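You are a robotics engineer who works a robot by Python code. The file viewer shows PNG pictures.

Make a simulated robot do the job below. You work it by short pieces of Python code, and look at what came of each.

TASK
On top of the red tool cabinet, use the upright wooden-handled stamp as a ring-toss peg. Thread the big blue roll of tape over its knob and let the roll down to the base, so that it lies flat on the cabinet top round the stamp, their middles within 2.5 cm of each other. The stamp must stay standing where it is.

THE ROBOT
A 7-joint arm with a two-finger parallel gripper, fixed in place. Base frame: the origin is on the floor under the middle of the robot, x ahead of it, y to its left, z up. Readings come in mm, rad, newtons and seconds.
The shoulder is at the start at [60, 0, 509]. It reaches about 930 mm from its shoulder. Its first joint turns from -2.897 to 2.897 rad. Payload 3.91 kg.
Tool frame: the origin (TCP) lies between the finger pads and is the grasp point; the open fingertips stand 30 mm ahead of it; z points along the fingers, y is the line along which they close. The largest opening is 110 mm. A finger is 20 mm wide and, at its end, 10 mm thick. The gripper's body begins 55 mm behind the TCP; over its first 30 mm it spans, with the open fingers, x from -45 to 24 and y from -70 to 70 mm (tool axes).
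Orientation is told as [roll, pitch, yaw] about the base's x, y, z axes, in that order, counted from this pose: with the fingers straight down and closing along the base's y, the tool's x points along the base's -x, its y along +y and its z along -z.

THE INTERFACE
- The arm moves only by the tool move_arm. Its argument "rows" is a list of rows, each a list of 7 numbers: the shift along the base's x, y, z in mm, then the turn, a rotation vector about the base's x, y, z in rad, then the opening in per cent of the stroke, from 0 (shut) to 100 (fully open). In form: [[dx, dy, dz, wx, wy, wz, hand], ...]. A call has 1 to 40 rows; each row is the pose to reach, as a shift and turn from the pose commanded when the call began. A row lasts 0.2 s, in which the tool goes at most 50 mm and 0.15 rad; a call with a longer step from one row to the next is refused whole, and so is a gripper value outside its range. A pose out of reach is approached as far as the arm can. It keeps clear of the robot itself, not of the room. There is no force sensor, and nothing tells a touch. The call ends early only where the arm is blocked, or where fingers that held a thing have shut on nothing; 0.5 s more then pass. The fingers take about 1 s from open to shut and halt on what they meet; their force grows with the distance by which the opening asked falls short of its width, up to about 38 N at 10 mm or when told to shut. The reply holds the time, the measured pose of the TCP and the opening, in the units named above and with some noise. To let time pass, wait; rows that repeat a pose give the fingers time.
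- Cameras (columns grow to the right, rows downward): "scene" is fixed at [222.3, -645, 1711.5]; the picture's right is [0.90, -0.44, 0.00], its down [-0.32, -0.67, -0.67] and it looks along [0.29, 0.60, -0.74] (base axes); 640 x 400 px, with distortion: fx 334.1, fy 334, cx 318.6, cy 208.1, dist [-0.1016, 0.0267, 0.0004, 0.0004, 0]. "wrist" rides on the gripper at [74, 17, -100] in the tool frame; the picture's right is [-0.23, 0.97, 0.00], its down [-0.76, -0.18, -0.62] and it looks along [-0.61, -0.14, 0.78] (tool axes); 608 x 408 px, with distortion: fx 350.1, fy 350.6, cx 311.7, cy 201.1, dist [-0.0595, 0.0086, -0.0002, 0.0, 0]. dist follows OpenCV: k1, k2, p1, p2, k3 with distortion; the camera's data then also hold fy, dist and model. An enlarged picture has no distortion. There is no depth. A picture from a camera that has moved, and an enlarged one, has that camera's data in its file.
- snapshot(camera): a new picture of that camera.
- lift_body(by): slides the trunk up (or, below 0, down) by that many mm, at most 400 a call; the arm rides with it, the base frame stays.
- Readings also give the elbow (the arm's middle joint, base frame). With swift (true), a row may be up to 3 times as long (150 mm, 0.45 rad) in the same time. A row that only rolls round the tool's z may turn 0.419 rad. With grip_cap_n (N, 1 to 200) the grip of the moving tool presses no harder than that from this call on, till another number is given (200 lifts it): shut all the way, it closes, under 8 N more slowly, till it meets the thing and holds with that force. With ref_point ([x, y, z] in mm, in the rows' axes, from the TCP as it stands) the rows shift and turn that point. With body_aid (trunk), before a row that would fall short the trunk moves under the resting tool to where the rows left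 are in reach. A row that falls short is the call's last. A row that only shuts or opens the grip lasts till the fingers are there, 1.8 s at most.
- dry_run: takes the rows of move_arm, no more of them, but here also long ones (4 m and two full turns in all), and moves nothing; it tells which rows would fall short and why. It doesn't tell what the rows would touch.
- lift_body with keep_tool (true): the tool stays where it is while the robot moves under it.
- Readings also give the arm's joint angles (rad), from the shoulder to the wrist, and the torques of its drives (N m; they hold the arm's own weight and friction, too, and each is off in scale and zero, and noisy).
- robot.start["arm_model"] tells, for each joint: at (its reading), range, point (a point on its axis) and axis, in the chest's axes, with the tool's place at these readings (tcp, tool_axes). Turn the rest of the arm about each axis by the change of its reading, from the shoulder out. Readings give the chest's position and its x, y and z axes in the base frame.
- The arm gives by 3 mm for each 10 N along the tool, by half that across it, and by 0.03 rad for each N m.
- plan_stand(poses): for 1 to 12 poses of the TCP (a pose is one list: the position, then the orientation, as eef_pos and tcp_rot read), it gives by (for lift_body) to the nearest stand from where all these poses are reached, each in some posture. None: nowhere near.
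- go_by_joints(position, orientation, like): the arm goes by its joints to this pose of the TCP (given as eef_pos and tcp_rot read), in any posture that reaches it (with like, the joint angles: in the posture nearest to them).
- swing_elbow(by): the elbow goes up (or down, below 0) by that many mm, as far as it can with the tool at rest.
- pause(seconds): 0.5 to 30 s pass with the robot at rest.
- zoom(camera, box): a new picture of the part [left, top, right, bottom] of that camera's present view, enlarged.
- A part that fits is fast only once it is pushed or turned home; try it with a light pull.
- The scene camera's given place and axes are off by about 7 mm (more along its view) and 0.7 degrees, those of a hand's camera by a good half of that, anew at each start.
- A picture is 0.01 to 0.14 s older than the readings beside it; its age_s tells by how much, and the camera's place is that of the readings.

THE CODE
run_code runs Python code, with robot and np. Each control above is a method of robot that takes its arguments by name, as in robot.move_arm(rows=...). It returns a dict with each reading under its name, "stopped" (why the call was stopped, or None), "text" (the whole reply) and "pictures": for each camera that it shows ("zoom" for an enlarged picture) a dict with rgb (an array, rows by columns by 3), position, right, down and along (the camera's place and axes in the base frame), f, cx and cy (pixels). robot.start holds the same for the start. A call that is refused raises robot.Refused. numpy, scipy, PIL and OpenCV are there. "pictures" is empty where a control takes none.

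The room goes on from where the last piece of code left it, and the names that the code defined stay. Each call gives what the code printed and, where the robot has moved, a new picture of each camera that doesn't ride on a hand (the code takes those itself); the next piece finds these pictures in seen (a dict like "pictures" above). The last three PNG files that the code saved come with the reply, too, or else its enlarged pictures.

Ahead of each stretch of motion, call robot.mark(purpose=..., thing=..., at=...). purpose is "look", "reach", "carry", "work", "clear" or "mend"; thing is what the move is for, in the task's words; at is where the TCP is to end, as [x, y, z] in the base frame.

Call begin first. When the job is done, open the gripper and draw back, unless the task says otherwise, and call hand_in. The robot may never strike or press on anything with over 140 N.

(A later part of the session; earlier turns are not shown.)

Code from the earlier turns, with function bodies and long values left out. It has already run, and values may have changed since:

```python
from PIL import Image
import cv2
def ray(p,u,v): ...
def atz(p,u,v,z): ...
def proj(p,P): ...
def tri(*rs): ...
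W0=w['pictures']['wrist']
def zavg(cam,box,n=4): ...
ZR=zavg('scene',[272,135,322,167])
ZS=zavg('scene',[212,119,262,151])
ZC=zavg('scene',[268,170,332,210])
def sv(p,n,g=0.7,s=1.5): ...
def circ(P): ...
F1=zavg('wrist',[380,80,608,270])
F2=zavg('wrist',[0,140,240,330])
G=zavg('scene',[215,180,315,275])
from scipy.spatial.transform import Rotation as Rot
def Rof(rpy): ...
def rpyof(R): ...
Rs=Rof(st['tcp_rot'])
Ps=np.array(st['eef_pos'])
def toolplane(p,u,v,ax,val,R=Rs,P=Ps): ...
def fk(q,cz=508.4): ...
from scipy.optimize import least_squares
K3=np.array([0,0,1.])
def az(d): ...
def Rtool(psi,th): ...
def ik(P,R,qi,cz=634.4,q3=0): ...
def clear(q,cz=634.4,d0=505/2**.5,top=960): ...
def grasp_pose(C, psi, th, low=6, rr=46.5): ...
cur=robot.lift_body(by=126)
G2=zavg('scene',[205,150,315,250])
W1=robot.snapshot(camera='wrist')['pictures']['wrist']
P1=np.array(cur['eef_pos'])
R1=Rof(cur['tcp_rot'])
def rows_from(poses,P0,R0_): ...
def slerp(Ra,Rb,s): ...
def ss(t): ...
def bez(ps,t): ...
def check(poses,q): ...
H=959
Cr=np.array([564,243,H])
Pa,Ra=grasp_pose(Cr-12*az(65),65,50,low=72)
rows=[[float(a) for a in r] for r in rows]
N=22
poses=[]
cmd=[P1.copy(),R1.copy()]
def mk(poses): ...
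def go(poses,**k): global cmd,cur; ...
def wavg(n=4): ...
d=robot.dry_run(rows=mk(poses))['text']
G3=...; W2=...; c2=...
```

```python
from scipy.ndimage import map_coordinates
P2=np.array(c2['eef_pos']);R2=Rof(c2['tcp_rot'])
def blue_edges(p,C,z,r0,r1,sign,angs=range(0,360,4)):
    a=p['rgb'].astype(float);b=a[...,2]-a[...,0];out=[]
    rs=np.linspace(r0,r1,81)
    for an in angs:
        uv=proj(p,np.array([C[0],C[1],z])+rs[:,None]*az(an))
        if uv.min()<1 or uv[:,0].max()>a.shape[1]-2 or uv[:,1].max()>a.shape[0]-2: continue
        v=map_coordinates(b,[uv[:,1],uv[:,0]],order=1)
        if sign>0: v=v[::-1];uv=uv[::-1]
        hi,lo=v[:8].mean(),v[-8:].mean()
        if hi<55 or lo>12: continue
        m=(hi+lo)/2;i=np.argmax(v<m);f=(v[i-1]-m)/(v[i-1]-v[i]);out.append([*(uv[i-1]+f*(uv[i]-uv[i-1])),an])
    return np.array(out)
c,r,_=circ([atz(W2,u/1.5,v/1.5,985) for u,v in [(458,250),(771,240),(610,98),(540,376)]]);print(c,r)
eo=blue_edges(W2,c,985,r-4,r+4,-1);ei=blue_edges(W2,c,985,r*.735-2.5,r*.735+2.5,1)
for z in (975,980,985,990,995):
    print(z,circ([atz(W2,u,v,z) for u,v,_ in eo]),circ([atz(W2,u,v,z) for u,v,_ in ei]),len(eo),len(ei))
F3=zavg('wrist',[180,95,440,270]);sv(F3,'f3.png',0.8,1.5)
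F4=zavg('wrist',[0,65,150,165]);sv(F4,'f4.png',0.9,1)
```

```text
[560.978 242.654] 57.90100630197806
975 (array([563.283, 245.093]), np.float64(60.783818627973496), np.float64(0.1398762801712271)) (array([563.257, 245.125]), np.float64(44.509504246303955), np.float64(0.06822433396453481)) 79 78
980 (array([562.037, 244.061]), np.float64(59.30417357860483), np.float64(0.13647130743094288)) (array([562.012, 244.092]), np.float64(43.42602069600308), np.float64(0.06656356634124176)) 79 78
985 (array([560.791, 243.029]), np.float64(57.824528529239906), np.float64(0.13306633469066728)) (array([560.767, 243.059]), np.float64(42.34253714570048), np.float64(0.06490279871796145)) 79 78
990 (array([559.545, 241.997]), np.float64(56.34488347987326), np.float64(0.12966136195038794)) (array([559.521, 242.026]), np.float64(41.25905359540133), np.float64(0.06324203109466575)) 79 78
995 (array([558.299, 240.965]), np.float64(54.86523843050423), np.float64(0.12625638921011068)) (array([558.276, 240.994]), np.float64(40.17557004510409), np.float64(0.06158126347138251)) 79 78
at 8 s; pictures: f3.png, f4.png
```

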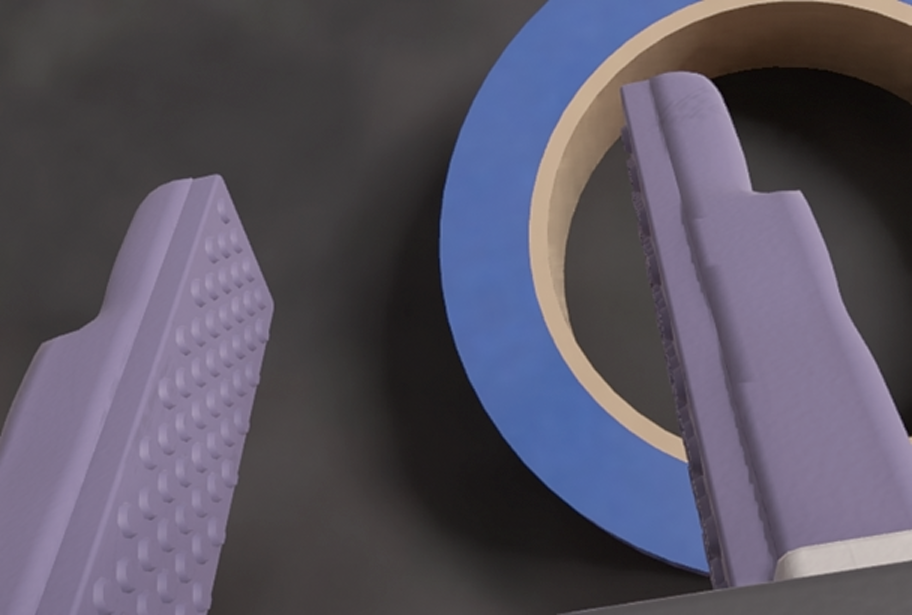

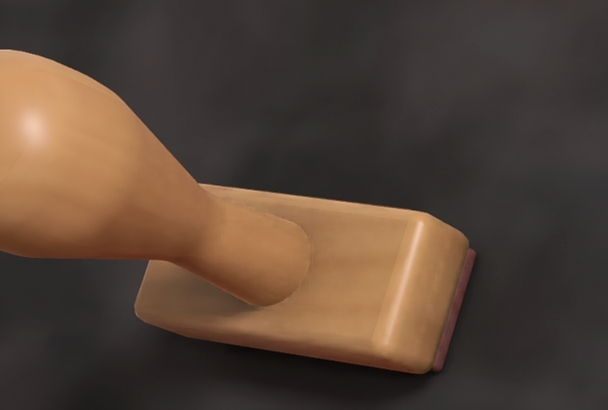

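```python
for uv,x in [((622,86),10),((220,174),10),((274,303),-10),((210,613),-10),((103,613),10),((709,589),10)]:
    print(uv,toolplane(F3,uv[0]/1.5,uv[1]/1.5,0,x,R2,P2))
# nominal mount
camR=np.array([R2.T@W2[k] for k in('right','down','along')]);camP=R2.T@(W2['position']-P2);print(camR,camP)
camR=np.array([Rs.T@W0[k] for k in('right','down','along')]);camP=Rs.T@(W0['position']-Ps);print(camR,camP)
camR=Rot.from_matrix(camR).as_matrix();camP=np.array([74.,17,-100])
def intool(p,x):
    q=dict(p);M=camR@Rot.from_rotvec(x[3:6]).as_matrix().T
    q['right'],q['down'],q['along']=M;q['position']=camP+x[:3];return q
def res(x):
    g,wd,hw,tz=x[6:10];r=[]
    for p,uv,X in [(F1,(192,53),(hw,55+g,tz)),(F1,(192,148),(-hw,55+g,tz)),(F2,(393,46),(hw,-55-g,tz)),(F2,(433,118),(-hw,-55-g,tz)),
                   (F3,(622/1.5,86/1.5),(hw,wd/2+g,tz)),(F3,(220/1.5,174/1.5),(hw,-wd/2-g,tz)),(F3,(274/1.5,303/1.5),(-hw,-wd/2-g,tz))]:
        r+=list((proj(intool(p,x),X)[0]-uv)/1.2)
    for p,uv,X in [(F1,(313,352),(-hw,55+g)),(F2,(215,350),(hw,-55-g)),(F3,(210/1.5,613/1.5),(-hw,-wd/2-g)),(F3,(709/1.5,589/1.5),(hw,wd/2+g)),(F3,(103/1.5,613/1.5),(hw,-wd/2-g))]:
        a,b=proj(intool(p,x),[(*X,30),(*X,-40)]);d=(b-a)/np.linalg.norm(b-a);e=np.array(uv)-a;r.append((d[0]*e[1]-d[1]*e[0])/2.5)
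    return np.r_[r,x[:3]/2.5,x[3:6]/0.005,(g-1)/1.,(wd-46)/.5,(hw-10)/.3,(tz-30)/.4]
s=least_squares(res,[0,0,0,0,0,0,1,46,10,30]);XC=s.x;print(XC,s.fun,np.sqrt(np.diag(np.linalg.inv(s.jac.T@s.jac))))
def fix(p,x=None):
    x=XC if x is None else x
    Rt=np.array([p['right'],p['down'],p['along']]).T@camR;Pt=p['position']-Rt@camP
    q=intool(p,x)
    for k in('right','down','along'): q[k]=Rt@q[k]
    q['position']=Pt+Rt@q['position'];return q
for z in (980,985,990,995):
    print(z,circ([atz(fix(W2),u,v,z) for u,v,_ in eo]))
    a,b=atz(fix(F4),477,251,z-25),atz(fix(F4),440,372,z-25);print('  rubber',a,b,np.linalg.norm(a-b))
for Hh in (935,950,960):
    c,r,_=circ([atz(ZR,u,v,Hh+25.5) for u,v in [(135,186),(527,178),(331,58),(325,303)]]);a=atz(ZS,388,343,Hh);b=atz(ZS,427,296,Hh)
    print(Hh,c,r,a,b,np.linalg.norm(a[:2]-c)/r)
```

```text
(622, 86) [10.    19.073 31.686]
(220, 174) [ 10.    -30.513  30.79 ]
(274, 303) [-10.    -30.341  31.013]
(210, 613) [-10.    -30.079 -21.731]
(103, 613) [ 10.    -28.433 -38.505]
(709, 589) [ 10.     17.241 -45.026]
[[-0.226  0.974  0.003]
 [-0.762 -0.175 -0.624]
 [-0.607 -0.143  0.782]] [  74.729   15.268 -100.023]
[[-0.228  0.974 -0.001]
 [-0.76  -0.178 -0.625]
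 [-0.609 -0.142  0.781]] [  74.882   19.375 -100.45 ]
[-0.874  3.945  5.056  0.005 -0.01   0.005  0.703 45.437  9.713 29.871] [-0.183  1.122 -0.02  -1.82  -0.974 -0.597  0.852 -0.204 -2.2    1.602
  1.315 -0.035  1.325  0.724 -1.582 -0.405  0.796  4.401 -3.951 -0.35
  1.578  2.022  1.051 -1.926  0.959 -0.297 -1.127 -0.957 -0.324] [0.667 0.395 1.01  0.002 0.003 0.002 0.381 0.423 0.112 0.396]
980 (array([563.565, 243.254]), np.float64(57.83262221449567), np.float64(0.12754772283713384))
  rubber [411.402 400.282 955.   ] [392.382 381.891 955.   ] 26.4568903155767
985 (array([562.382, 242.257]), np.float64(56.36088925344593), np.float64(0.12430186988049445))
  rubber [413.787 395.852 960.   ] [395.197 377.876 960.   ] 25.8596099226855
990 (array([561.199, 241.259]), np.float64(54.88915629239824), np.float64(0.12105601692384851))
  rubber [416.173 391.422 965.   ] [398.012 373.862 965.   ] 25.262329529794417
995 (array([560.015, 240.262]), np.float64(53.417423331349354), np.float64(0.11781016396721229))
  rubber [418.558 386.992 970.   ] [400.826 369.847 970.   ] 24.665049136903214
935 [572.766 251.423] 57.48880150503707 [401.795 388.732 935.   ] [420.136 406.659 935.   ] 3.81435318194647
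950 [565.766 233.518] 56.34055646831699 [398.328 368.763 950.   ] [416.314 386.344 950.   ] 3.8202746984833604
960 [561.1   221.582] 55.575059777173294 [396.017 355.45  960.   ] [413.766 372.8   960.   ] 3.8243757031341197
at 8 s; pictures: none, as the robot has not moved
```

```python
for i in range(6):
    r=robot.snapshot(camera='wrist');p=r['pictures']['wrist'];print(r.get('eef_pos'),p['position'],p['along'])
print(r['text'])
print('pred from cmd',cmd[0]+cmd[1]@camP,'from reading',P2+R2@camP, 'fk',fk(np.array(c2['joint angles']),633.5)[0])
print('start',W0['position'],Ps+Rs@camP,W1['position'],P1+R1@camP, F1['position'])
```

```text
None [ 512.1  202.7 1180.4] [-0.043  0.251 -0.967]
None [ 512.1  202.7 1180.4] [-0.043  0.251 -0.967]
None [ 512.1  202.7 1180.4] [-0.043  0.251 -0.967]
None [ 512.1  202.7 1180.4] [-0.043  0.251 -0.967]
None [ 512.1  202.7 1180.4] [-0.043  0.251 -0.967]
None [ 512.1  202.7 1180.4] [-0.043  0.251 -0.967]
taken
pred from cmd [ 512.925  203.272 1178.91 ] from reading [ 513.476  201.557 1179.823] fk [ 508.073  232.919 1060.18 ]
start [262.5  47.  931.7] [263.383  44.626 931.248] [ 261.5   46.4 1058.4] [ 262.683   46.126 1057.548] [262.5  47.  931.7]
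at 8 s; pictures: none, as the robot has not moved
```

```python
def toolpose(p):
    Rt=Rot.from_matrix(np.array([p['right'],p['down'],p['along']]).T@camR).as_matrix();return p['position']-Rt@camP,Rt
def avgpose(*ps): return np.mean([p[0] for p in ps],0),Rot.from_matrix([p[1] for p in ps]).mean().as_matrix()
def place(p,T,x=None):
    x=XC if x is None else x
    q=intool(p,x)
    for k in('right','down','along'): q[k]=T[1]@q[k]
    q['position']=T[0]+T[1]@q['position'];return q
def sfix(p,y):
    q=dict(p);M=Rot.from_rotvec(y[3:6]).as_matrix()
    for k in('right','down','along'): q[k]=M@p[k]
    q['position']=p['position']+y[:3];return q
T0=avgpose((Ps,Rs),toolpose(W0));T1=avgpose((P1,R1),toolpose(W1));T2=avgpose((P2,R2),toolpose(W2),cmd)
ao=blue_edges(ZR,[572.766,251.423],960.5,55,60,-1,range(-10,150,5));ai=blue_edges(ZR,[572.766,251.423],960.5,40,44.5,1,range(0,360,10));print(len(ao),len(ai))
def resw(x):
    r=res(x);r[17:19]*=0.15;return r
def resall(v):
    x=v[:10];y=v[10:16];C=v[16:19];ro,ri=v[19:21];A=v[21:23];B=v[23:25];dT=v[25:28];hh=v[28]
    T=(T2[0]+dT,T2[1]);r=[*resw(x),*(y[:3]/5),*(y[3:]/.008),*(dT/.7),(hh-25.5)/.5]
    w2=place(W2,T,x);f4=place(F4,T,x);zr=sfix(ZR,y);zs=sfix(ZS,y)
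    for p,e,rr,sg in[(w2,eo[::6],ro,.4),(w2,ei[::6],ri,.4),(zr,ao[::3],ro,.4),(zr,ai[::3],ri,.4)]:
        r+=[(np.linalg.norm(atz(p,u,v_,C[2])-C)-rr)/sg for u,v_,_ in e]
    for X,a,b in[(A,(477,251),(427,296)),(B,(440,372),(388,343))]:
        X=[*X,C[2]-hh];r+=list((proj(f4,X)[0]-a)/3)+list((proj(zs,X)[0]-b)/3)
    for p,Tt,tip,ball in[(G,T0,(518,513),(410,118)),(G2,T1,(516,528),(398,86))]:
        u=proj(sfix(p,y),[Tt[0]+Tt[1]@np.array(q) for q in[(0,-64,30),(0,0,-205)]])*1.5
        r+=list((u[0]-tip)/3)+list((u[1]-ball)/4)
    r+=list((proj(sfix(G3,y),T[0]+T[1]@[0,0,-205])[0]*1.5-(518,273))/4)
    return np.array(r)
s=least_squares(resall,[*XC,0,0,0,0,0,0,562,242,985,56.4,41.3,414,396,395,378,0,0,0,25.5],x_scale=[1,1,1,.002,.002,.002,1,1,1,1,1,1,1,.002,.002,.002]+[1]*13)
V=s.x;print(V,np.sqrt(np.diag(np.linalg.inv(s.jac.T@s.jac))),s.fun.round(1));XC=V[:10];YC=V[10:16]
H=V[18]-V[28];zs=sfix(ZS,YC)
c=[atz(zs,u,v,H) for u,v in [(222,308),(388,343),(427,296)]];print(c,(c[0]+c[2])/2,np.degrees(np.arctan2(*(c[1]-c[0])[1::-1])))
```

```text
32 36
[ -1.206   3.311   3.451   0.001  -0.002   0.003   1.078  45.831   9.819
  29.919  -0.333   6.988   0.166   0.008   0.001  -0.001 563.439 241.584
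 986.195  56.22   41.196 415.661 395.56  397.3   377.563  -0.066   0.148
   0.153  25.515] [0.646 0.446 0.975 0.002 0.003 0.002 0.364 0.407 0.111 0.396 2.625 2.584
 2.81  0.002 0.002 0.002 0.745 0.902 1.155 0.203 0.147 0.961 1.447 0.968
 1.382 0.642 0.68  0.667 0.474] [-0.2  0.6 -0.  -1.9 -0.6 -0.8  1.1  0.2  0.3  0.6  0.2 -0.1  0.1  1.3
 -0.3 -1.   0.2  1.2 -0.7 -0.5  1.3  1.4  0.2 -0.4  0.6  0.1 -0.3 -0.6
 -0.2 -0.1  1.4  0.   1.   0.2 -0.1 -0.1  0.2  0.2  0.   0.1  0.2 -0.1
  0.1 -0.4  0.   0.3  0.2  0.3  0.2 -0.1  0.1  0.3  0.1  0.1  0.2  0.
  0.  -0.   0.   0.2  0.2  0.1 -0.3 -0.2  0.1  0.1 -0.5 -0.4 -0.2  0.1
 -0.   1.1  0.1 -0.2 -0.3 -0.5 -0.6 -0.2  0.1  0.3 -0.1 -0.3 -0.3 -0.2
  0.3  0.3  0.1 -0.1 -0.4 -0.4 -0.   0.5  0.2 -0.2 -0.2  0.3  0.6 -0.3
 -0.3  0.2  0.1 -0.4 -1.   0.   0.5  0.   1.4]
[array([356.356, 418.55 , 960.679]), array([397.414, 378.607, 960.679]), array([415.393, 396.276, 960.679])] [385.875 407.413 960.679] -44.21133847727799
at 8 s; pictures: none, as the robot has not moved
```

```python
H=960.7;Cr=np.array([563.4,241.6,H]);Cs=np.array([385.9,407.4,H])
Pg,Rg=grasp_pose(Cr-1.2*az(65),65,35,low=5.5,rr=45.5)
kc=np.array([-10,0,30.]);c0=cmd[0]+cmd[1]@kc;c1=Pg+Rg@kc;print(c0,c1,Pg)
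N=9;poses=[]
for i in range(1,N+1):
    t=i/N;s=ss(t)*.7+.3*t;u=ss(t/0.6)
    R=slerp(cmd[1],Rg,u);c=c0+(c1-c0)*np.array([u,u,s]);poses.append((c-R@kc,R,40))
check(poses,np.array(cur['joint angles']))
d=robot.dry_run(rows=mk(poses))['text'];print(d)
if 'every row' in d:
    robot.mark(purpose='reach',thing='big blue roll of tape',at=Pg.tolist())
    go(poses)
    W3=wavg();sv(W3,'w.png',0.8,1.5);c3=cur
    G4=zavg('scene',[235,100,335,180]);sv(G4,'g.png',0.6,1.5)
    T3=avgpose((np.array(cur['eef_pos']),Rof(cur['tcp_rot'])),toolpose(W3),cmd)
    w3=place(W3,T3)
    eo3=blue_edges(w3,Cr,986.2,52,60,-1);ei3=blue_edges(w3,Cr,986.2,38.5,44,1)
    for z in (984,986,988):
        print(z,circ([atz(w3,u,v,z) for u,v,_ in eo3]),circ([atz(w3,u,v,z) for u,v,_ in ei3]),len(eo3),len(ei3))
```

```text
[ 516.785  251.776 1031.   ] [521.656 259.742 966.2  ] [517.846 251.57  996.51 ]
[ 510.  238. 1055.] [-0.25  0.2   0.    0.89  0.62  1.46  2.39] 0.0 (181, 223, 683) tipz 1027.0 x+y 804.0
[ 512.  241. 1049.] [-0.28  0.23  0.    0.83  0.57  1.51  2.42] 0.0 (175, 210, 690) tipz 1021.0 x+y 808.0
[ 514.  245. 1042.] [-0.3   0.28  0.    0.74  0.51  1.58  2.46] 0.0 (164, 192, 698) tipz 1013.0 x+y 812.0
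[ 516.  249. 1033.] [-0.33  0.32  0.    0.68  0.46  1.64  2.49] 0.0 (153, 176, 705) tipz 1003.0 x+y 817.0
[ 518.  251. 1024.] [-0.34  0.34  0.    0.67  0.42  1.66  2.49] 0.0 (147, 171, 705) tipz 994.0 x+y 819.0
[ 518.  252. 1015.] [-0.34  0.31 -0.    0.75  0.42  1.62  2.47] 0.0 (148, 180, 698) tipz 984.0 x+y 820.0
[ 518.  252. 1007.] [-0.34  0.29 -0.    0.81  0.42  1.59  2.46] 0.0 (149, 187, 692) tipz 976.0 x+y 820.0
[ 518.  252. 1000.] [-0.34  0.27 -0.    0.85  0.42  1.56  2.44] 0.0 (148, 192, 687) tipz 970.0 x+y 820.0
[518. 252. 997.] [-0.34  0.26 -0.    0.88  0.42  1.54  2.44] 0.0 (148, 195, 684) tipz 966.0 x+y 820.0
every row is in reach
time_s: 9.7
eef_pos: [517.2, 249.3, 996.8]
tcp_rot: [0.0, 0.613, -2.01]
width: 46.3
joint angles: [-0.283, 0.257, 0.077, 0.887, 0.4, 1.539, 2.443]
joint torques: [-0.5, -12.61, -0.16, -8.1, 0.39, -0.48, 0.0]
elbow: [188.2, 38.8, 987.5]
joints allow a turn about the tool's z of: [0.524, -5.585]
trunk travel left (down, up): [-190.0, 0.0]
chest position: [0.2, 1.9, 633.5]
chest axes: [[1.0, 0.0, -0.0017], [0.0, 1.0, -0.0019], [0.0017, 0.0019, 1.0]] None
err [-0.646 -2.27   0.29 ] [ 0.002 -0.001 -0.003]
984 (array([ 389.136, -214.48 ]), np.float64(444.32938124537725), np.float64(0.0)) (array([ 396.07 , -209.312]), np.float64(447.976264927295), np.float64(4.0194366942304644e-14)) 2 2
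986 (array([ 388.95 , -212.667]), np.float64(443.29319119794775), np.float64(1.449228509952941e-13)) (array([ 396.017, -208.319]), np.float64(447.46631717148284), np.float64(4.0194366942304644e-14)) 2 2
988 (array([ 388.761, -210.858]), np.float64(442.2623784862678), np.float64(8.987733679556355e-14)) (array([ 395.964, -207.327]), np.float64(446.95819216457875), np.float64(4.0194366942304644e-14)) 2 2
at 10 s; pictures: scene, w.png, g.png
```

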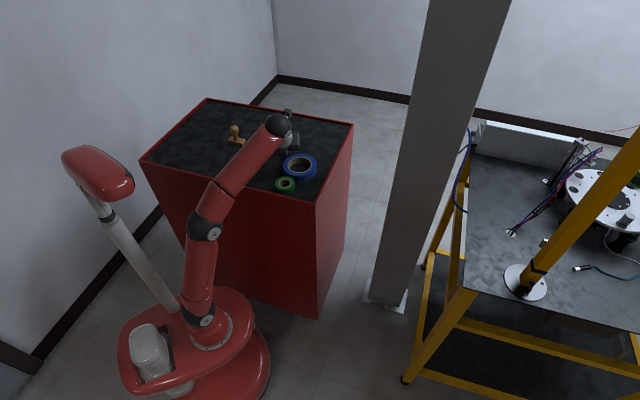

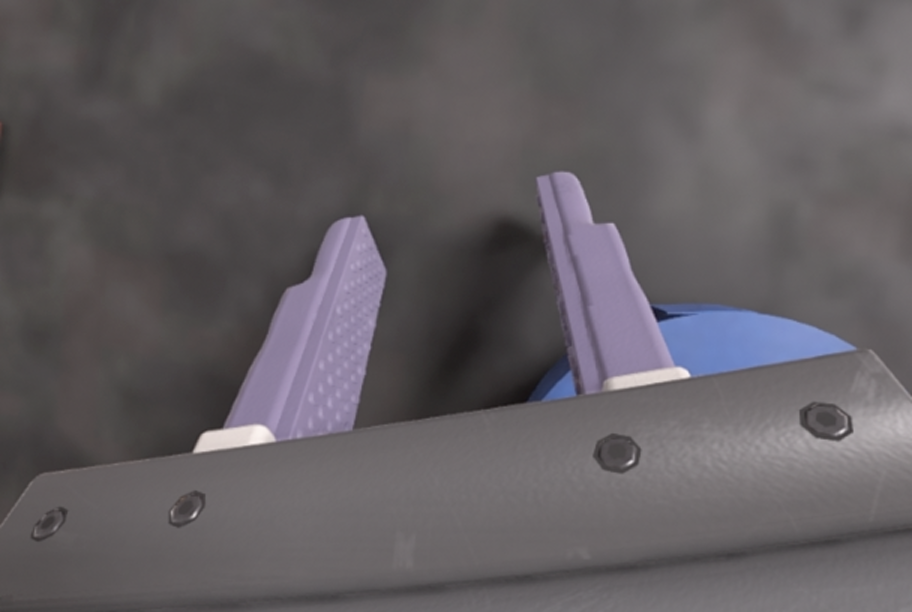

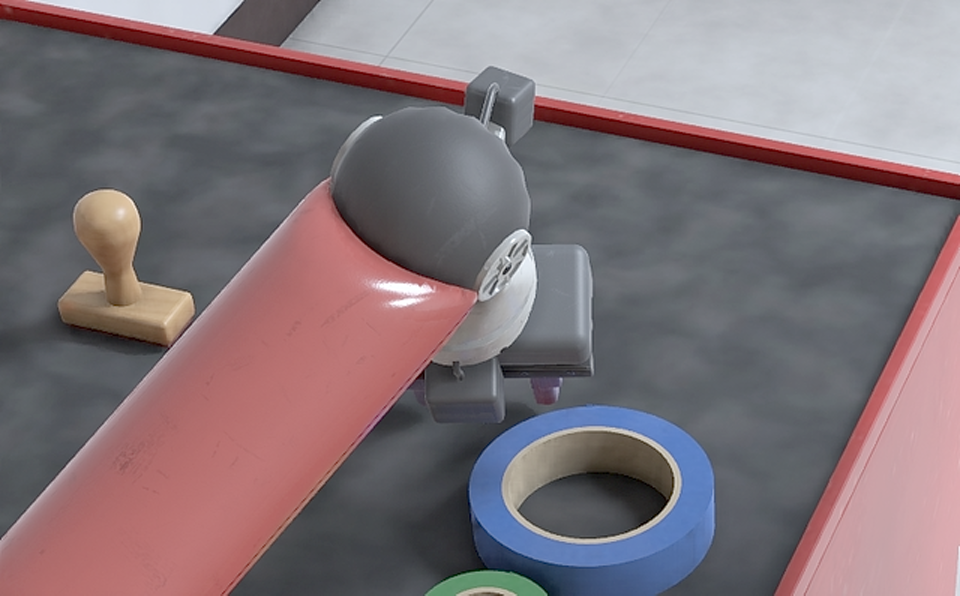

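```python
ZR2=zavg('scene',[262,145,334,197]);sv(ZR2,'zr.png',0.7,1.5)
ZS2=zavg('scene',[212,119,262,151]);ZC2=zavg('scene',[268,170,332,210])
Image.fromarray(np.vstack([np.hstack([ZS['rgb'],ZS2['rgb']]),np.hstack([ZC['rgb'],ZC2['rgb']])])).save('cmp.png')
g4=sfix(G4,YC);zr=sfix(ZR2,YC)
c,r,_=circ([atz(g4,u/1.5,v/1.5,986.2) for u,v in [(469,490),(714,482),(592,405),(590,566)]]);print(c,r)
a=blue_edges(zr,c,986.2,53,60,-1,range(-10,130,5));b=blue_edges(zr,c,986.2,39,44,1)
print(circ([atz(zr,u,v,986.2) for u,v,_ in a]),circ([atz(zr,u,v,986.2) for u,v,_ in b]),len(a),len(b))
zc=sfix(ZC,YC);print('green',circ([atz(zc,u,v,H+19) for u,v in [(74,137),(268,128),(172,66),(170,199)]]))
print([ (atz(w3,u/1.5,v/1.5,986.2), np.linalg.norm(atz(w3,u/1.5,v/1.5,986.2)[:2]-c)) for u,v in [(857,349),(800,323),(720,310),(550,392)]])
```

```text
[535.895 161.882] 56.32147342785933
(array([535.891, 162.351]), np.float64(55.75665244870933), np.float64(0.13827873185653464)) (array([535.55 , 161.811]), np.float64(41.19298758375894), np.float64(0.08910962183990453)) 28 90
green (array([459.827, 106.417]), np.float64(31.0665330167738), np.float64(0.03048719035026627))
[(array([586.95 , 184.024, 986.2  ]), np.float64(55.64899233182791)), (array([579.555, 196.897, 986.2  ]), np.float64(55.965970160249036)), (array([566.096, 210.28 , 986.2  ]), np.float64(57.04746367754344)), (array([521.032, 216.931, 986.2  ]), np.float64(57.02041263857574))]
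at 10 s; pictures: zr.png, cmp.png
```

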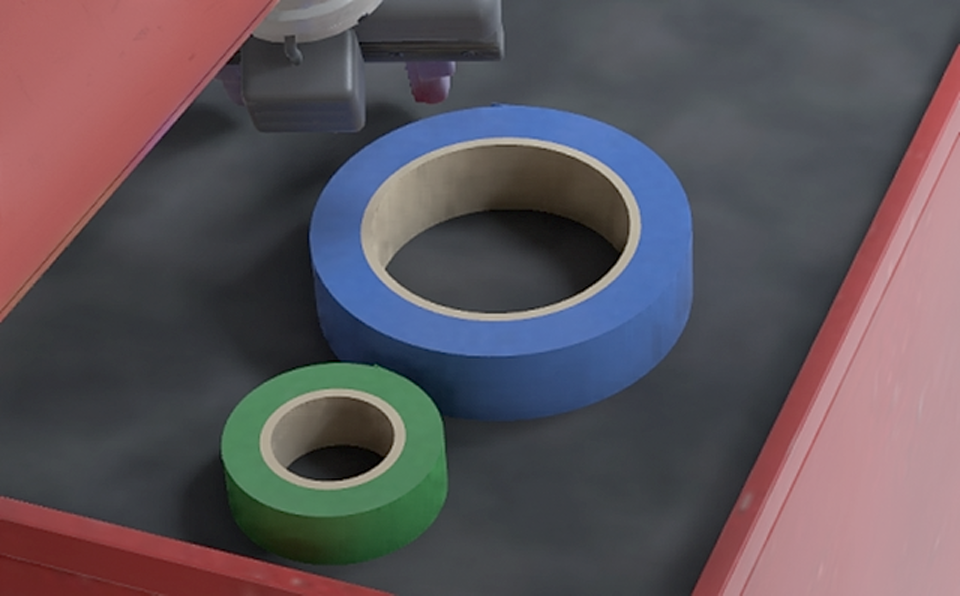

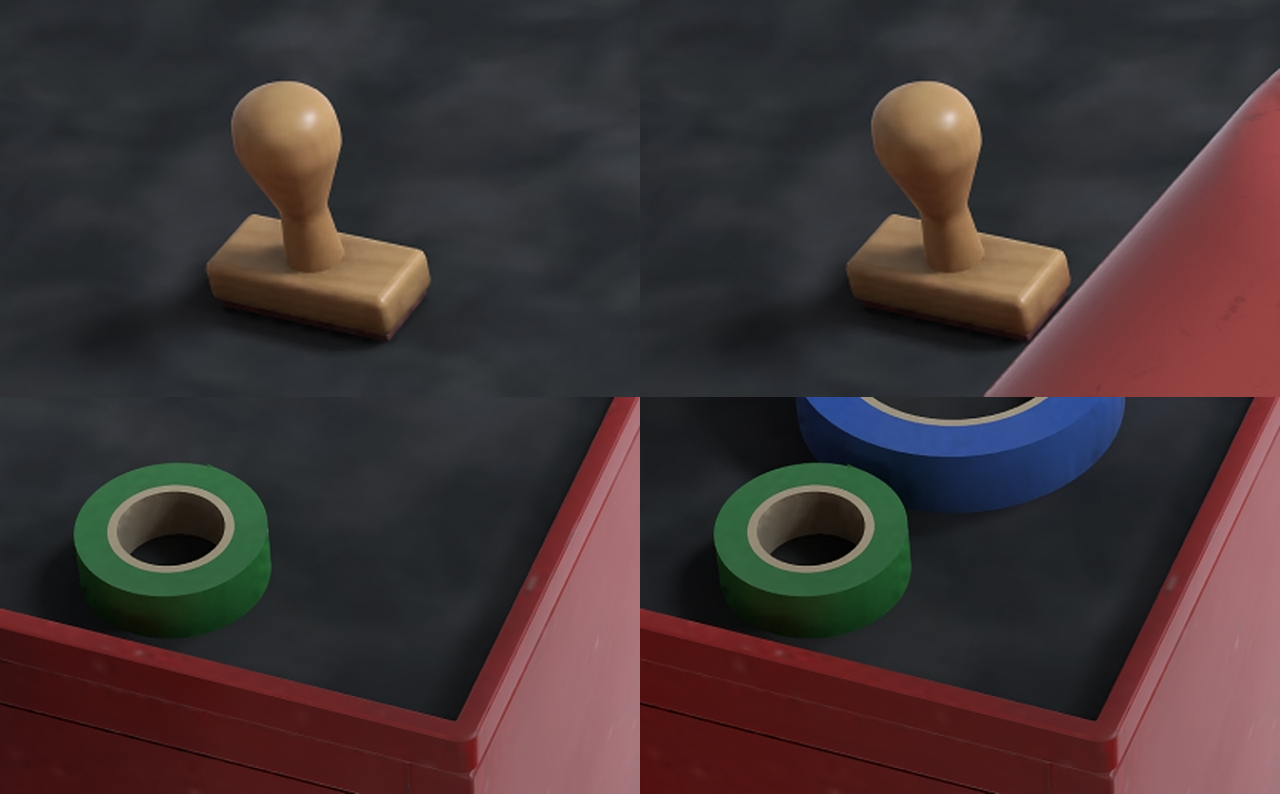

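```python
off=np.array([-0.3,-1.2,0.5])  # measured minus commanded
Cr=np.array([535.6,162.0,H])
Pg,Rg=grasp_pose(Cr-1.2*az(65),65,35,low=5.5,rr=45.5);Pg=Pg-off
A=cmd[0].copy();poses=[]
for s,h in [(0,6),(0.0,17),(0.04,29),(0.16,37),(0.36,41),(0.58,42),(0.79,40),(0.93,35),(0.99,27),(1,18),(1,9),(1,3),(1,0)]:
    poses.append((A+(Pg-A)*s+h*K3,Rg,40))
check(poses,np.array(cur['joint angles']))
d=robot.dry_run(rows=mk(poses))['text'];print(d)
def now(Wp): return avgpose((np.array(cur['eef_pos']),Rof(cur['tcp_rot'])),toolpose(Wp),(cmd[0]+off,cmd[1]))
if 'every row' in d:
    robot.mark(purpose='mend',thing='big blue roll of tape',at=Pg.tolist())
    go(poses)
    W4=wavg();sv(W4,'w.png',0.8,1.5);c4=cur
    G5=zavg('scene',[240,115,340,195]);sv(G5,'g.png',0.6,1.5)
    T4=now(W4);w4=place(W4,T4)
    eo4=blue_edges(w4,Cr,986.2,52,60,-1);ei4=blue_edges(w4,Cr,986.2,38.5,44,1)
    for z in (984,986,988):
        print(z,circ([atz(w4,u,v,z) for u,v,_ in eo4]),circ([atz(w4,u,v,z) for u,v,_ in ei4]),len(eo4),len(ei4))
```

```text
[ 518.  252. 1003.] [-0.34  0.28  0.    0.84  0.42  1.57  2.45] 0.0 (149, 191, 689) tipz 972.0 x+y 820.0
[ 518.  252. 1014.] [-0.34  0.31  0.    0.76  0.42  1.62  2.47] 0.0 (148, 181, 697) tipz 983.0 x+y 820.0
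[ 517.  248. 1025.] [-0.34  0.34 -0.    0.66  0.42  1.67  2.49] 0.0 (148, 171, 706) tipz 995.0 x+y 815.0
[ 513.  239. 1033.] [-0.32  0.34 -0.    0.63  0.43  1.71  2.49] 0.0 (152, 172, 708) tipz 1003.0 x+y 803.0
[ 508.  223. 1037.] [-0.29  0.31 -0.    0.67  0.45  1.72  2.46] 0.0 (164, 184, 705) tipz 1007.0 x+y 781.0
[ 502.  206. 1038.] [-0.25  0.27 -0.    0.73  0.46  1.71  2.43] 0.0 (176, 200, 700) tipz 1008.0 x+y 758.0
[ 496.  190. 1036.] [-0.21  0.22 -0.    0.8   0.48  1.7   2.39] 0.0 (187, 216, 693) tipz 1006.0 x+y 736.0
[ 492.  179. 1031.] [-0.19  0.19 -0.    0.87  0.49  1.68  2.35] 0.0 (193, 229, 685) tipz 1001.0 x+y 721.0
[ 491.  174. 1023.] [-0.18  0.16 -0.    0.93  0.49  1.65  2.33] 0.0 (194, 238, 677) tipz 993.0 x+y 715.0
[ 490.  173. 1014.] [-0.18  0.14 -0.    0.99  0.49  1.62  2.31] 0.0 (192, 245, 670) tipz 984.0 x+y 714.0
[ 490.  173. 1005.] [-0.18  0.12 -0.    1.04  0.49  1.59  2.29] 0.0 (188, 250, 662) tipz 975.0 x+y 714.0
[490. 173. 999.] [-0.18  0.11 -0.    1.08  0.49  1.57  2.28] 0.0 (185, 253, 658) tipz 969.0 x+y 714.0
[490. 173. 996.] [-0.18  0.11 -0.    1.09  0.49  1.56  2.27] 0.0 (183, 255, 655) tipz 966.0 x+y 714.0
every row is in reach
time_s: 12.7
eef_pos: [489.9, 171.9, 996.8]
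tcp_rot: [-0.002, 0.613, -2.01]
width: 46.3
joint angles: [-0.126, 0.103, 0.045, 1.093, 0.489, 1.566, 2.271]
joint torques: [-0.17, -9.69, -0.47, -8.28, 0.48, -0.37, -0.01]
elbow: [137.2, 12.0, 1003.5]
joints allow a turn about the tool's z of: [0.698, -5.236]
trunk travel left (down, up): [-190.0, 0.0]
chest position: [0.0, 1.7, 633.5]
chest axes: [[1.0, 0.0, -0.0013], [0.0, 1.0, -0.0015], [0.0013, 0.0015, 1.0]] None
err [-0.446 -1.27   0.79 ] [ 0.003  0.001 -0.002]
984 (array([535.738, 162.583]), np.float64(57.101045231368275), np.float64(0.385273234271832)) (array([535.639, 162.503]), np.float64(41.90305568984501), np.float64(0.04952213485701693)) 55 74
986 (array([535.355, 162.643]), np.float64(56.24910977314117), np.float64(0.3795250395049513)) (array([535.258, 162.564]), np.float64(41.27787100529296), np.float64(0.04878327513070294)) 55 74
988 (array([534.972, 162.703]), np.float64(55.397174314919205), np.float64(0.37377684473806483)) (array([534.876, 162.626]), np.float64(40.65268632074792), np.float64(0.04804441540439193)) 55 74
at 13 s; pictures: scene, w.png, g.png
```

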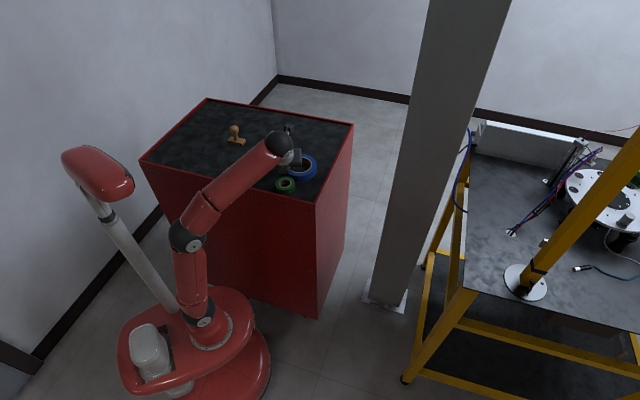

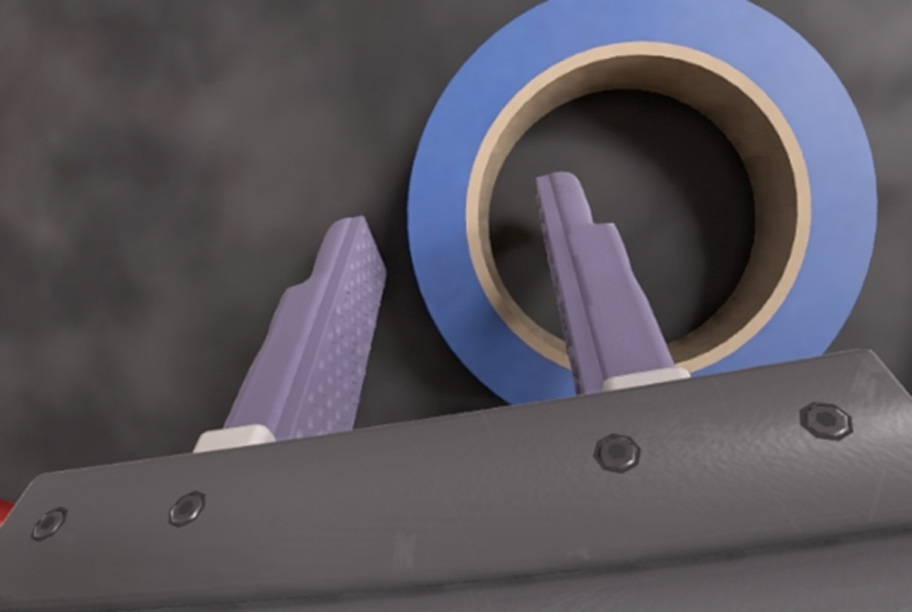

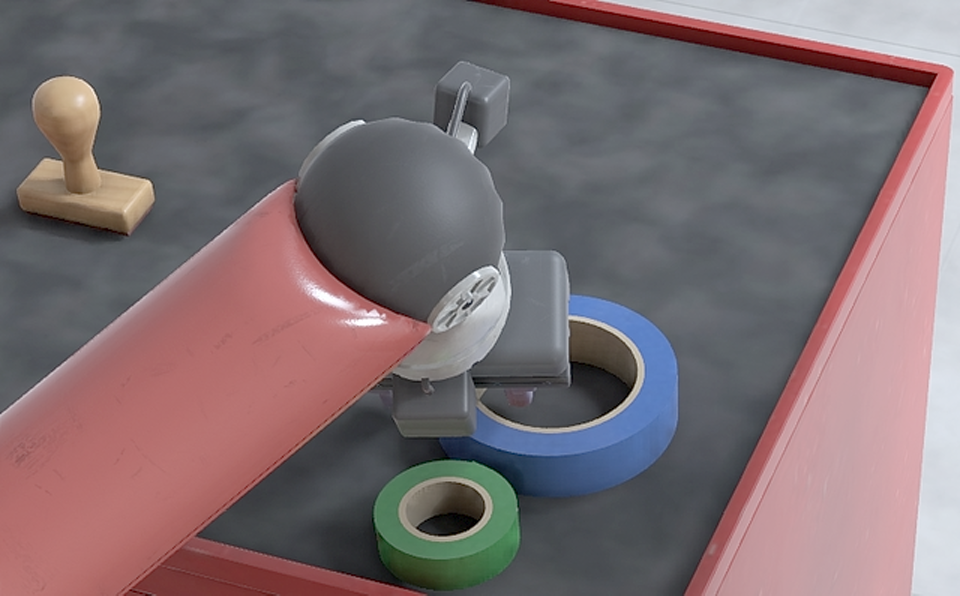

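```python
robot.mark(purpose='reach',thing='big blue roll of tape',at=Pg.tolist())
go([(Pg,Rg,0)])
RO,RI=56.2,41.22
def ringfit(Wp,C0,n0):
    # centre of the top face and normal, in the tool frame
    p=intool(Wp,XC)
    for it in range(3):
        M=Rot.align_vectors([K3],[n0])[0].as_matrix();q=dict(p)
        for k in('right','down','along'): q[k]=M@p[k]
        q['position']=M@(p['position']-C0)
        wd=4 if it==0 else 2.5
        a=blue_edges(q,[0,0],0,RO-wd,RO+wd,-1);b=blue_edges(q,[0,0],0,RI-wd*.7,RI+wd*.7,1)
        def f(v):
            n=np.array([v[3],v[4],1]);n/=np.linalg.norm(n);r=[]
            for e,rr in((a,RO),(b,RI)):
                for u,v_,_ in e:
                    o,d=ray(q,u,v_);X=o+d*((v[:3]-o)@n)/(d@n);r.append(np.linalg.norm(X-v[:3])-rr)
            return r
        s=least_squares(f,np.zeros(5),loss='cauchy',f_scale=.1);n=np.array([s.x[3],s.x[4],1]);n/=np.linalg.norm(n)
        C0=C0+M.T@s.x[:3];n0=M.T@n
    print('fit',len(a),len(b),np.median(np.abs(s.fun)));return C0,n0
Ct0=T4[1].T@(np.array([535.3,162.6,986.1])-T4[0]);nt0=T4[1].T@K3;print(Ct0,nt0)
print(ringfit(W4,Ct0,nt0))
W5=wavg();sv(W5,'w.png',0.8,1.5);Ct,nt=ringfit(W5,Ct0,nt0);T5=now(W5);print(Ct,nt,T5[0]+T5[1]@Ct,T5[1]@nt)
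```

```text
time_s: 13.5
eef_pos: [490.0, 172.4, 997.0]
tcp_rot: [-0.003, 0.611, -2.011]
width: 19.3
joint angles: [-0.127, 0.105, 0.045, 1.089, 0.487, 1.567, 2.274]
joint torques: [-0.34, -9.86, -0.27, -8.57, 0.57, -0.36, 0.01]
elbow: [137.3, 12.7, 1004.9]
joints allow a turn about the tool's z of: [0.698, -5.236]
trunk travel left (down, up): [-190.0, 0.0]
chest position: [0.0, 1.7, 633.5]
chest axes: [[1.0, 0.0, -0.0015], [0.0, 1.0, -0.0015], [0.0015, 0.0015, 1.0]] None
err [-0.346 -0.77   0.99 ] [ 0.001  0.002 -0.002]
[ 2.61  45.047 15.375] [ 0.576 -0.001 -0.818]
fit 55 73 0.026719252687883
(array([ 2.685, 44.938, 15.36 ]), array([ 0.583, -0.006, -0.813]))
fit 39 65 0.021851411332555415
[ 2.462 45.556 15.311] [ 0.581 -0.01  -0.814] [535.636 162.688 985.334] [-0.004  0.011  1.   ]
at 14 s; pictures: scene, w.png
```

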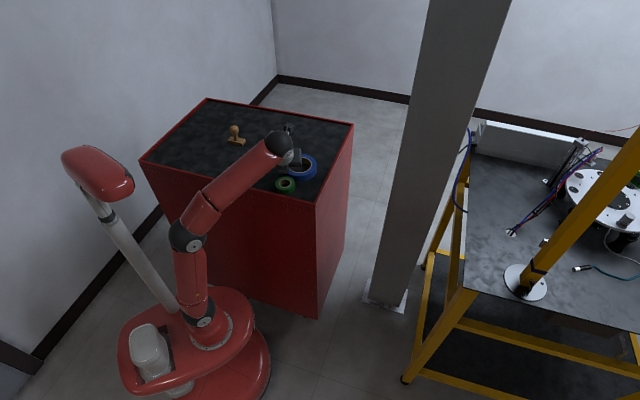

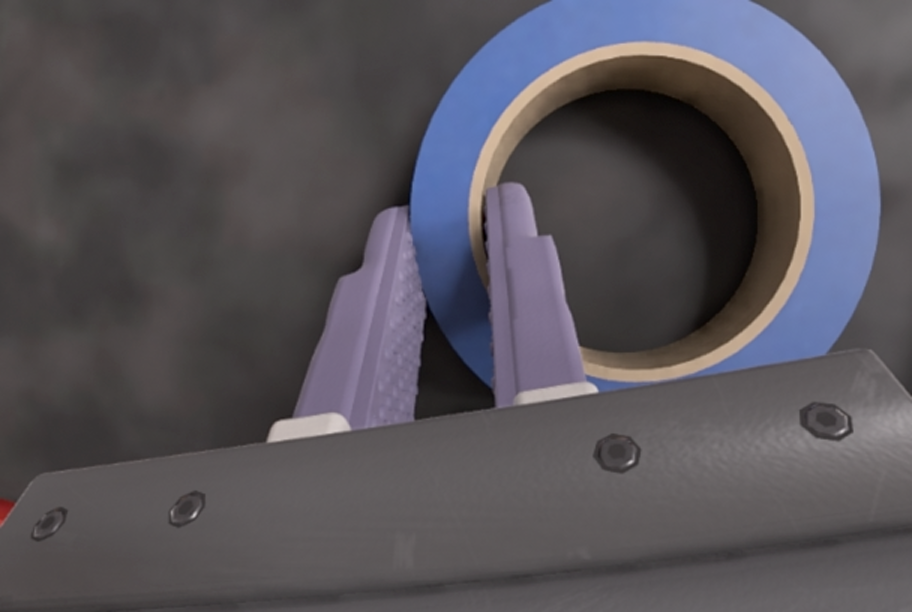

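```python
zs=sfix(ZS,YC)
for hb in (14,16,18):
    c=[atz(zs,u,v,H+hb) for u,v in [(206,266),(384,303),(427,251),(250,213)]];print(hb,np.linalg.norm(c[0]-c[1]),np.linalg.norm(c[2]-c[1]),np.mean(c,0))
for hk in (60,62,64): print(atz(zs,287,133,H+hk))
SA=-44.2
def stamp_pts(C):
    P=[]
    for a in np.linspace(-31,31,13):
        for b in np.linspace(-14.5,14.5,7):
            for z in (0,6,12,18): P.append(a*az(SA)+b*az(SA+90)+z*K3)
    for z,r in [(20,9),(28,8),(35,7.5),(42,10),(50,14),(56,16),(62,16.7),(68,15.6),(73,12.6),(77,7.5),(79,0)]:
        for an in range(0,360,15): P.append(r*az(an)+z*K3)
    return np.array(P)+C
def boxd(X,lo,hi):
    d=np.maximum(np.array(lo)-X,X-np.array(hi));return (np.linalg.norm(np.maximum(d,0),axis=1)+np.minimum(d.max(1),0)).min()
def gaps(P,R,wd=19.3):
    X=(stamp_pts(Cs)-(P+off))@R;Y=X-Ct;h=Y@nt;r=np.linalg.norm(Y-h[:,None]*nt,axis=1)
    ring=boxd(np.c_[r,h],[38,-25.5],[56.2,0]);y=wd/2
    fin=min(boxd(X,[-10,y,0],[10,y+10.5,30]),boxd(X,[-10,y,-42],[10,y+16.5,3]),boxd(X,[-14,y,-55],[14,y+19,-40]))
    return np.round([ring,fin,boxd(X,[-45,-70,-130],[24,70,-55])],1)
def ringpose(Cb,psi,tilt,tdir=80):
    # Cb: centre of the ring's underside
    R=Rtool(psi,35);R=Rot.align_vectors([K3],[R@nt])[0].as_matrix()@R
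    R=Rot.from_rotvec(np.radians(tilt)*az(tdir-90)).as_matrix()@R
    return np.array(Cb)-R@(Ct-25.5*nt)-off,R
qq=np.array([-.7,.3,0,.8,.6,1.8,2.])
for tdir in (75,95):
  for h,tl in [(100,15),(100,18),(100,22),(80,15),(60,10),(40,5),(25,0),(0,0)]:
    P,R=ringpose(Cs+h*K3,118,tl,tdir);q,e=ik(P,R,qq,633.5);print(tdir,h,tl,q.round(2),round(e,1),clear(q,top=972),gaps(P,R))
```

```text
14 60.97884030137646 27.953774212644166 [386.961 410.796 974.7  ]
16 60.8133540580558 27.877912404544695 [386.513 407.95  976.7  ]
18 60.647867814735456 27.8020505964449 [386.065 405.103 978.7  ]
[ 386.596  410.081 1020.7  ]
[ 386.12   407.047 1022.7  ]
[ 385.643  404.014 1024.7  ]
75 100 15 [-0.6   0.36  0.    0.5   0.83  1.86  2.05] 0.0 (136, 150, 716) [ 29.6  31.  100.1]
75 100 18 [-0.58  0.28  0.    0.67  0.84  1.77  1.96] 0.0 (152, 178, 705) [28.1 30.2 98.8]
75 100 22 [-0.56  0.21  0.    0.83  0.88  1.67  1.86] 0.0 (162, 205, 690) [26.  29.1 97.1]
75 80 15 [-0.6   0.27  0.    0.73  0.81  1.77  1.95] 0.0 (149, 182, 700) [21.2 16.3 86.5]
75 60 10 [-0.62  0.3   0.    0.7   0.75  1.82  1.98] 0.0 (139, 171, 702) [21.2  9.7 73. ]
75 40 5 [-0.64  0.33  0.    0.68  0.7   1.87  2.02] 0.0 (127, 159, 704) [19.4  9.7 57.6]
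75 25 0 [-0.67  0.39  0.    0.6   0.66  1.95  2.07] 0.0 (112, 140, 710) [ 8.   3.3 44.4]
75 0 0 [-0.67  0.3   0.    0.82  0.64  1.84  1.98] 0.0 (119, 168, 691) [ 3.8  5.4 24.2]
95 100 15 [-0.57  0.44  0.    0.37  0.93  1.93  2.15] 0.0 (115, 126, 722) [29.6 32.4 99. ]
95 100 18 [-0.55  0.34  0.    0.59  0.94  1.84  2.04] 0.0 (136, 158, 711) [28.1 31.9 97.6]
95 100 22 [-0.53  0.27  0.    0.75  0.99  1.75  1.95] 0.0 (148, 184, 698) [26.  31.2 95.6]
95 80 15 [-0.57  0.32  0.    0.67  0.89  1.83  2.01] 0.0 (137, 166, 705) [21.2 17.2 86.1]
95 60 10 [-0.6   0.33  0.    0.66  0.81  1.86  2.03] 0.0 (130, 160, 706) [21.2  9.8 73. ]
95 40 5 [-0.63  0.35  0.    0.65  0.73  1.89  2.04] 0.0 (123, 154, 706) [19.2  9.4 57.7]
95 25 0 [-0.67  0.39  0.    0.6   0.66  1.95  2.07] 0.0 (112, 140, 710) [ 8.   3.3 44.4]
95 0 0 [-0.67  0.3   0.    0.82  0.64  1.84  1.98] 0.0 (119, 168, 691) [ 3.8  5.4 24.2]
at 14 s; pictures: none, as the robot has not moved
```

```python
Cs=np.array([386.1,407.4,H])
Cb0=cmd[0]+off+cmd[1]@(Ct-25.5*nt);Cb1=Cs+100*K3-4*az(28)
dR=Rot.from_matrix(cmd[1]@ringpose(Cb0,65,0)[1].T).as_rotvec()
N=20;poses=[]
for i in range(1,N+1):
    t=i/N;s=.25*t+.75*ss(t);u=ss((t-.12)/.88)
    C=bez([Cb0,Cb0+[0,0,100],Cb1+[85,-130,12],Cb1],s)
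    P,R=ringpose(C,65+53*u,19*ss((t-.12)/.62),55+20*u)
    R=Rot.from_rotvec(dR*(1-u)).as_matrix()@R;P=C-R@(Ct-25.5*nt)-off
    poses.append((P,R,0));print((C-Cs).round(),gaps(P,R))
check(poses,np.array(cur['joint angles']))
d=robot.dry_run(rows=mk(poses))['text'];print(d)
if 'every row' in d and min(gaps(P,R).min() for P,R,_ in poses)>15:
    robot.mark(purpose='carry',thing='big blue roll of tape',at=poses[-1][0].tolist())
    go(poses)
    W6=wavg();sv(W6,'w.png',0.8,1.5);T6=now(W6)
    G6=zavg('scene',[185,85,285,165]);sv(G6,'g.png',0.6,1.5)
    Ct6,nt6=ringfit(W6,Ct,nt);print(Ct6,nt6,T6[0]+T6[1]@(Ct6-25.5*nt6),T6[1]@nt6)
```

```text
[ 150. -245.    4.] [197.3 215.4 203.2]
[ 149. -245.   12.] [196.7 215.  206. ]
[ 149. -243.   22.] [195. 214. 208.]
[ 147. -240.   33.] [192.  212.1 210.5]
[ 144. -235.   45.] [187.5 209.  213.7]
[ 139. -227.   56.] [181.1 204.2 216.7]
[ 133. -217.   67.] [172.8 197.5 219. ]
[ 125. -205.   77.] [162.5 188.8 219.9]
[ 116. -190.   85.] [150.5 178.1 219. ]
[ 105. -172.   92.] [133.6 162.5 216.1]
[  93. -153.   97.] [113.6 144.8 210.4]
[  80. -133.  100.] [ 93.2 126.2 200.9]
[  67. -111.  102.] [ 73.3 107.7 188.3]
[ 53. -90. 104.] [ 55.2  90.2 174. ]
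[ 40. -70. 104.] [ 41.7  73.8 158.8]
[ 28. -51. 103.] [ 35.3  58.6 143.2]
[ 17. -34. 102.] [ 31.4  45.8 128.4]
[  8. -20. 101.] [ 32.6  37.5 115.6]
[  1.  -9. 101.] [ 34.2  33.6 105.6]
[ -4.  -2. 100.] [29.6 32.5 99. ]
[ 490.  173. 1001.] [-0.18  0.12  0.    1.06  0.49  1.58  2.28] 0.0 (186, 252, 659) tipz 971.0 x+y 703.0
[ 490.  174. 1009.] [-0.18  0.13  0.    1.02  0.49  1.6   2.3 ] 0.0 (190, 248, 666) tipz 979.0 x+y 703.0
[ 489.  175. 1019.] [-0.18  0.15  0.    0.97  0.49  1.64  2.32] 0.0 (193, 242, 673) tipz 989.0 x+y 704.0
[ 487.  177. 1030.] [-0.18  0.16  0.    0.91  0.51  1.67  2.32] 0.0 (197, 238, 680) tipz 1000.0 x+y 704.0
[ 483.  180. 1041.] [-0.18  0.17  0.    0.87  0.54  1.7   2.31] 0.0 (200, 234, 686) tipz 1011.0 x+y 703.0
[ 477.  184. 1052.] [-0.17  0.18  0.    0.83  0.58  1.72  2.28] 0.0 (203, 231, 690) tipz 1022.0 x+y 703.0
[ 471.  190. 1062.] [-0.17  0.19  0.    0.8   0.63  1.74  2.25] 0.0 (206, 230, 693) tipz 1032.0 x+y 703.0
[ 462.  199. 1070.] [-0.18  0.19  0.    0.79  0.68  1.74  2.21] 0.0 (207, 230, 694) tipz 1041.0 x+y 704.0
[ 453.  209. 1077.] [-0.19  0.18  0.    0.79  0.72  1.75  2.17] 0.0 (209, 231, 694) tipz 1048.0 x+y 705.0
[ 442.  222. 1082.] [-0.21  0.17  0.    0.81  0.77  1.74  2.12] 0.0 (209, 233, 692) tipz 1053.0 x+y 707.0
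[ 430.  237. 1085.] [-0.23  0.16  0.    0.82  0.81  1.74  2.07] 0.0 (208, 234, 690) tipz 1057.0 x+y 709.0
[ 419.  253. 1087.] [-0.27  0.16  0.    0.84  0.84  1.73  2.03] 0.0 (206, 235, 689) tipz 1059.0 x+y 713.0
[ 407.  270. 1088.] [-0.31  0.16  0.    0.85  0.86  1.72  1.98] 0.0 (202, 233, 688) tipz 1059.0 x+y 717.0
[ 395.  288. 1088.] [-0.35  0.16  0.    0.85  0.87  1.72  1.95] 0.0 (197, 229, 688) tipz 1059.0 x+y 721.0
[ 383.  305. 1087.] [-0.4   0.18  0.    0.82  0.87  1.73  1.94] 0.0 (191, 222, 690) tipz 1059.0 x+y 726.0
[ 373.  322. 1086.] [-0.45  0.2   0.    0.8   0.87  1.74  1.93] 0.0 (185, 213, 693) tipz 1058.0 x+y 731.0
[ 364.  337. 1085.] [-0.49  0.21  0.    0.78  0.87  1.74  1.92] 0.0 (179, 206, 695) tipz 1057.0 x+y 735.0
[ 356.  350. 1084.] [-0.53  0.23  0.    0.76  0.86  1.75  1.92] 0.0 (174, 199, 697) tipz 1055.0 x+y 739.0
[ 350.  360. 1083.] [-0.56  0.24  0.    0.74  0.86  1.74  1.92] 0.0 (171, 195, 698) tipz 1054.0 x+y 742.0
[ 345.  366. 1082.] [-0.58  0.24  0.    0.74  0.85  1.74  1.92] 0.0 (169, 193, 699) tipz 1053.0 x+y 744.0
every row is in reach
time_s: 18.0
eef_pos: [344.4, 363.6, 1082.4]
tcp_rot: [0.315, 0.84, -0.87]
width: 19.2
joint angles: [-0.368, 0.237, 0.318, 0.752, 0.738, 1.705, 1.958]
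joint torques: [0.11, -11.26, 0.39, -7.21, 0.91, -0.66, -0.05]
elbow: [169.7, 57.5, 994.2]
joints allow a turn about the tool's z of: [1.047, -5.061]
trunk travel left (down, up): [-190.0, 0.0]
chest position: [-0.1, 2.2, 633.5]
chest axes: [[1.0, 0.0, -0.0013], [0.0, 1.0, -0.0024], [0.0013, 0.0024, 1.0]] None
err [-0.898 -2.58  -0.077] [-0.004  0.005 -0.001]
fit 43 63 0.023294326248610275
[ 2.466 45.579 15.298] [ 0.583 -0.011 -0.812] [ 382.056  404.926 1060.567] [-0.084 -0.311  0.947]
at 18 s; pictures: scene, w.png, g.png
```

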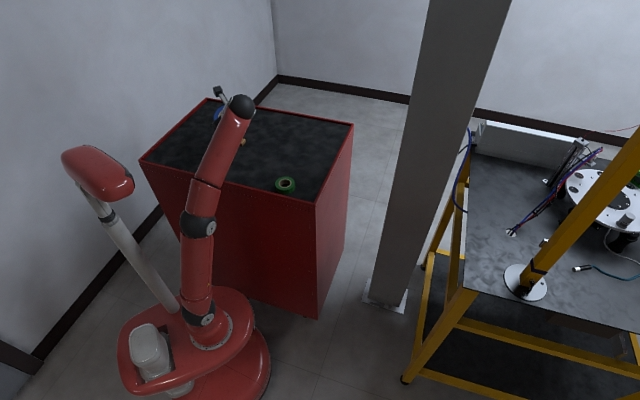

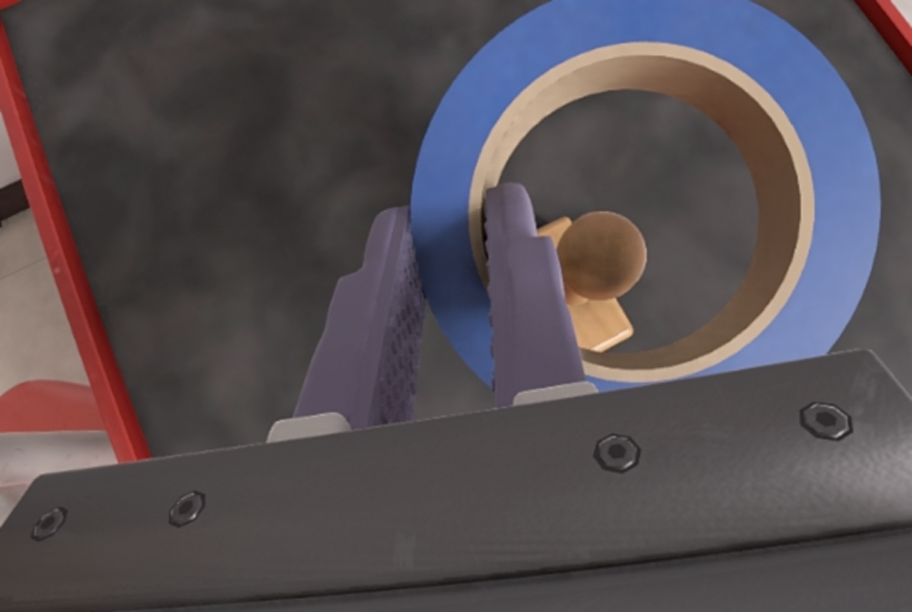

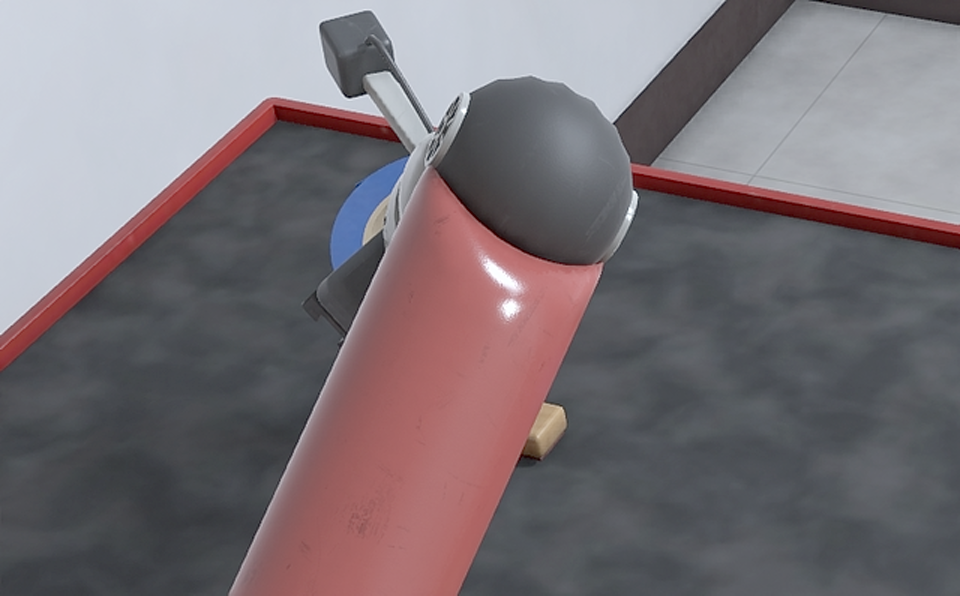

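```python
def overlay(p,T,name,C=None,s=1.5):
    C=Cs if C is None else C
    q=place(p,T);a=cv2.resize((255*(p['rgb']/255.)**.8).astype(np.uint8),None,fx=s,fy=s,interpolation=cv2.INTER_CUBIC)
    def pl(X,col): cv2.polylines(a,[np.round(((proj(q,X)+.5)*s-.5)*16).astype(np.int32)],True,col,1,cv2.LINE_AA,4)
    for z,col in((16,(0,255,0)),(4,(255,255,0))):
        pl([C+i*30.5*az(SA)+j*14.2*az(SA+90)+z*K3 for i,j in[(1,1),(1,-1),(-1,-1),(-1,1)]],col)
    pl([C+62.5*K3+16.6*az(t) for t in range(0,360,10)],(255,0,0))
    Image.fromarray(a).save(name);return q
F6=zavg('wrist',[310,120,490,245]);f6=overlay(F6,T6,'o.png')
print(atz(place(W6,T6),602/1.5,255/1.5,H+62))
```

```text
[ 386.653  408.157 1022.7  ]
at 18 s; pictures: o.png
```

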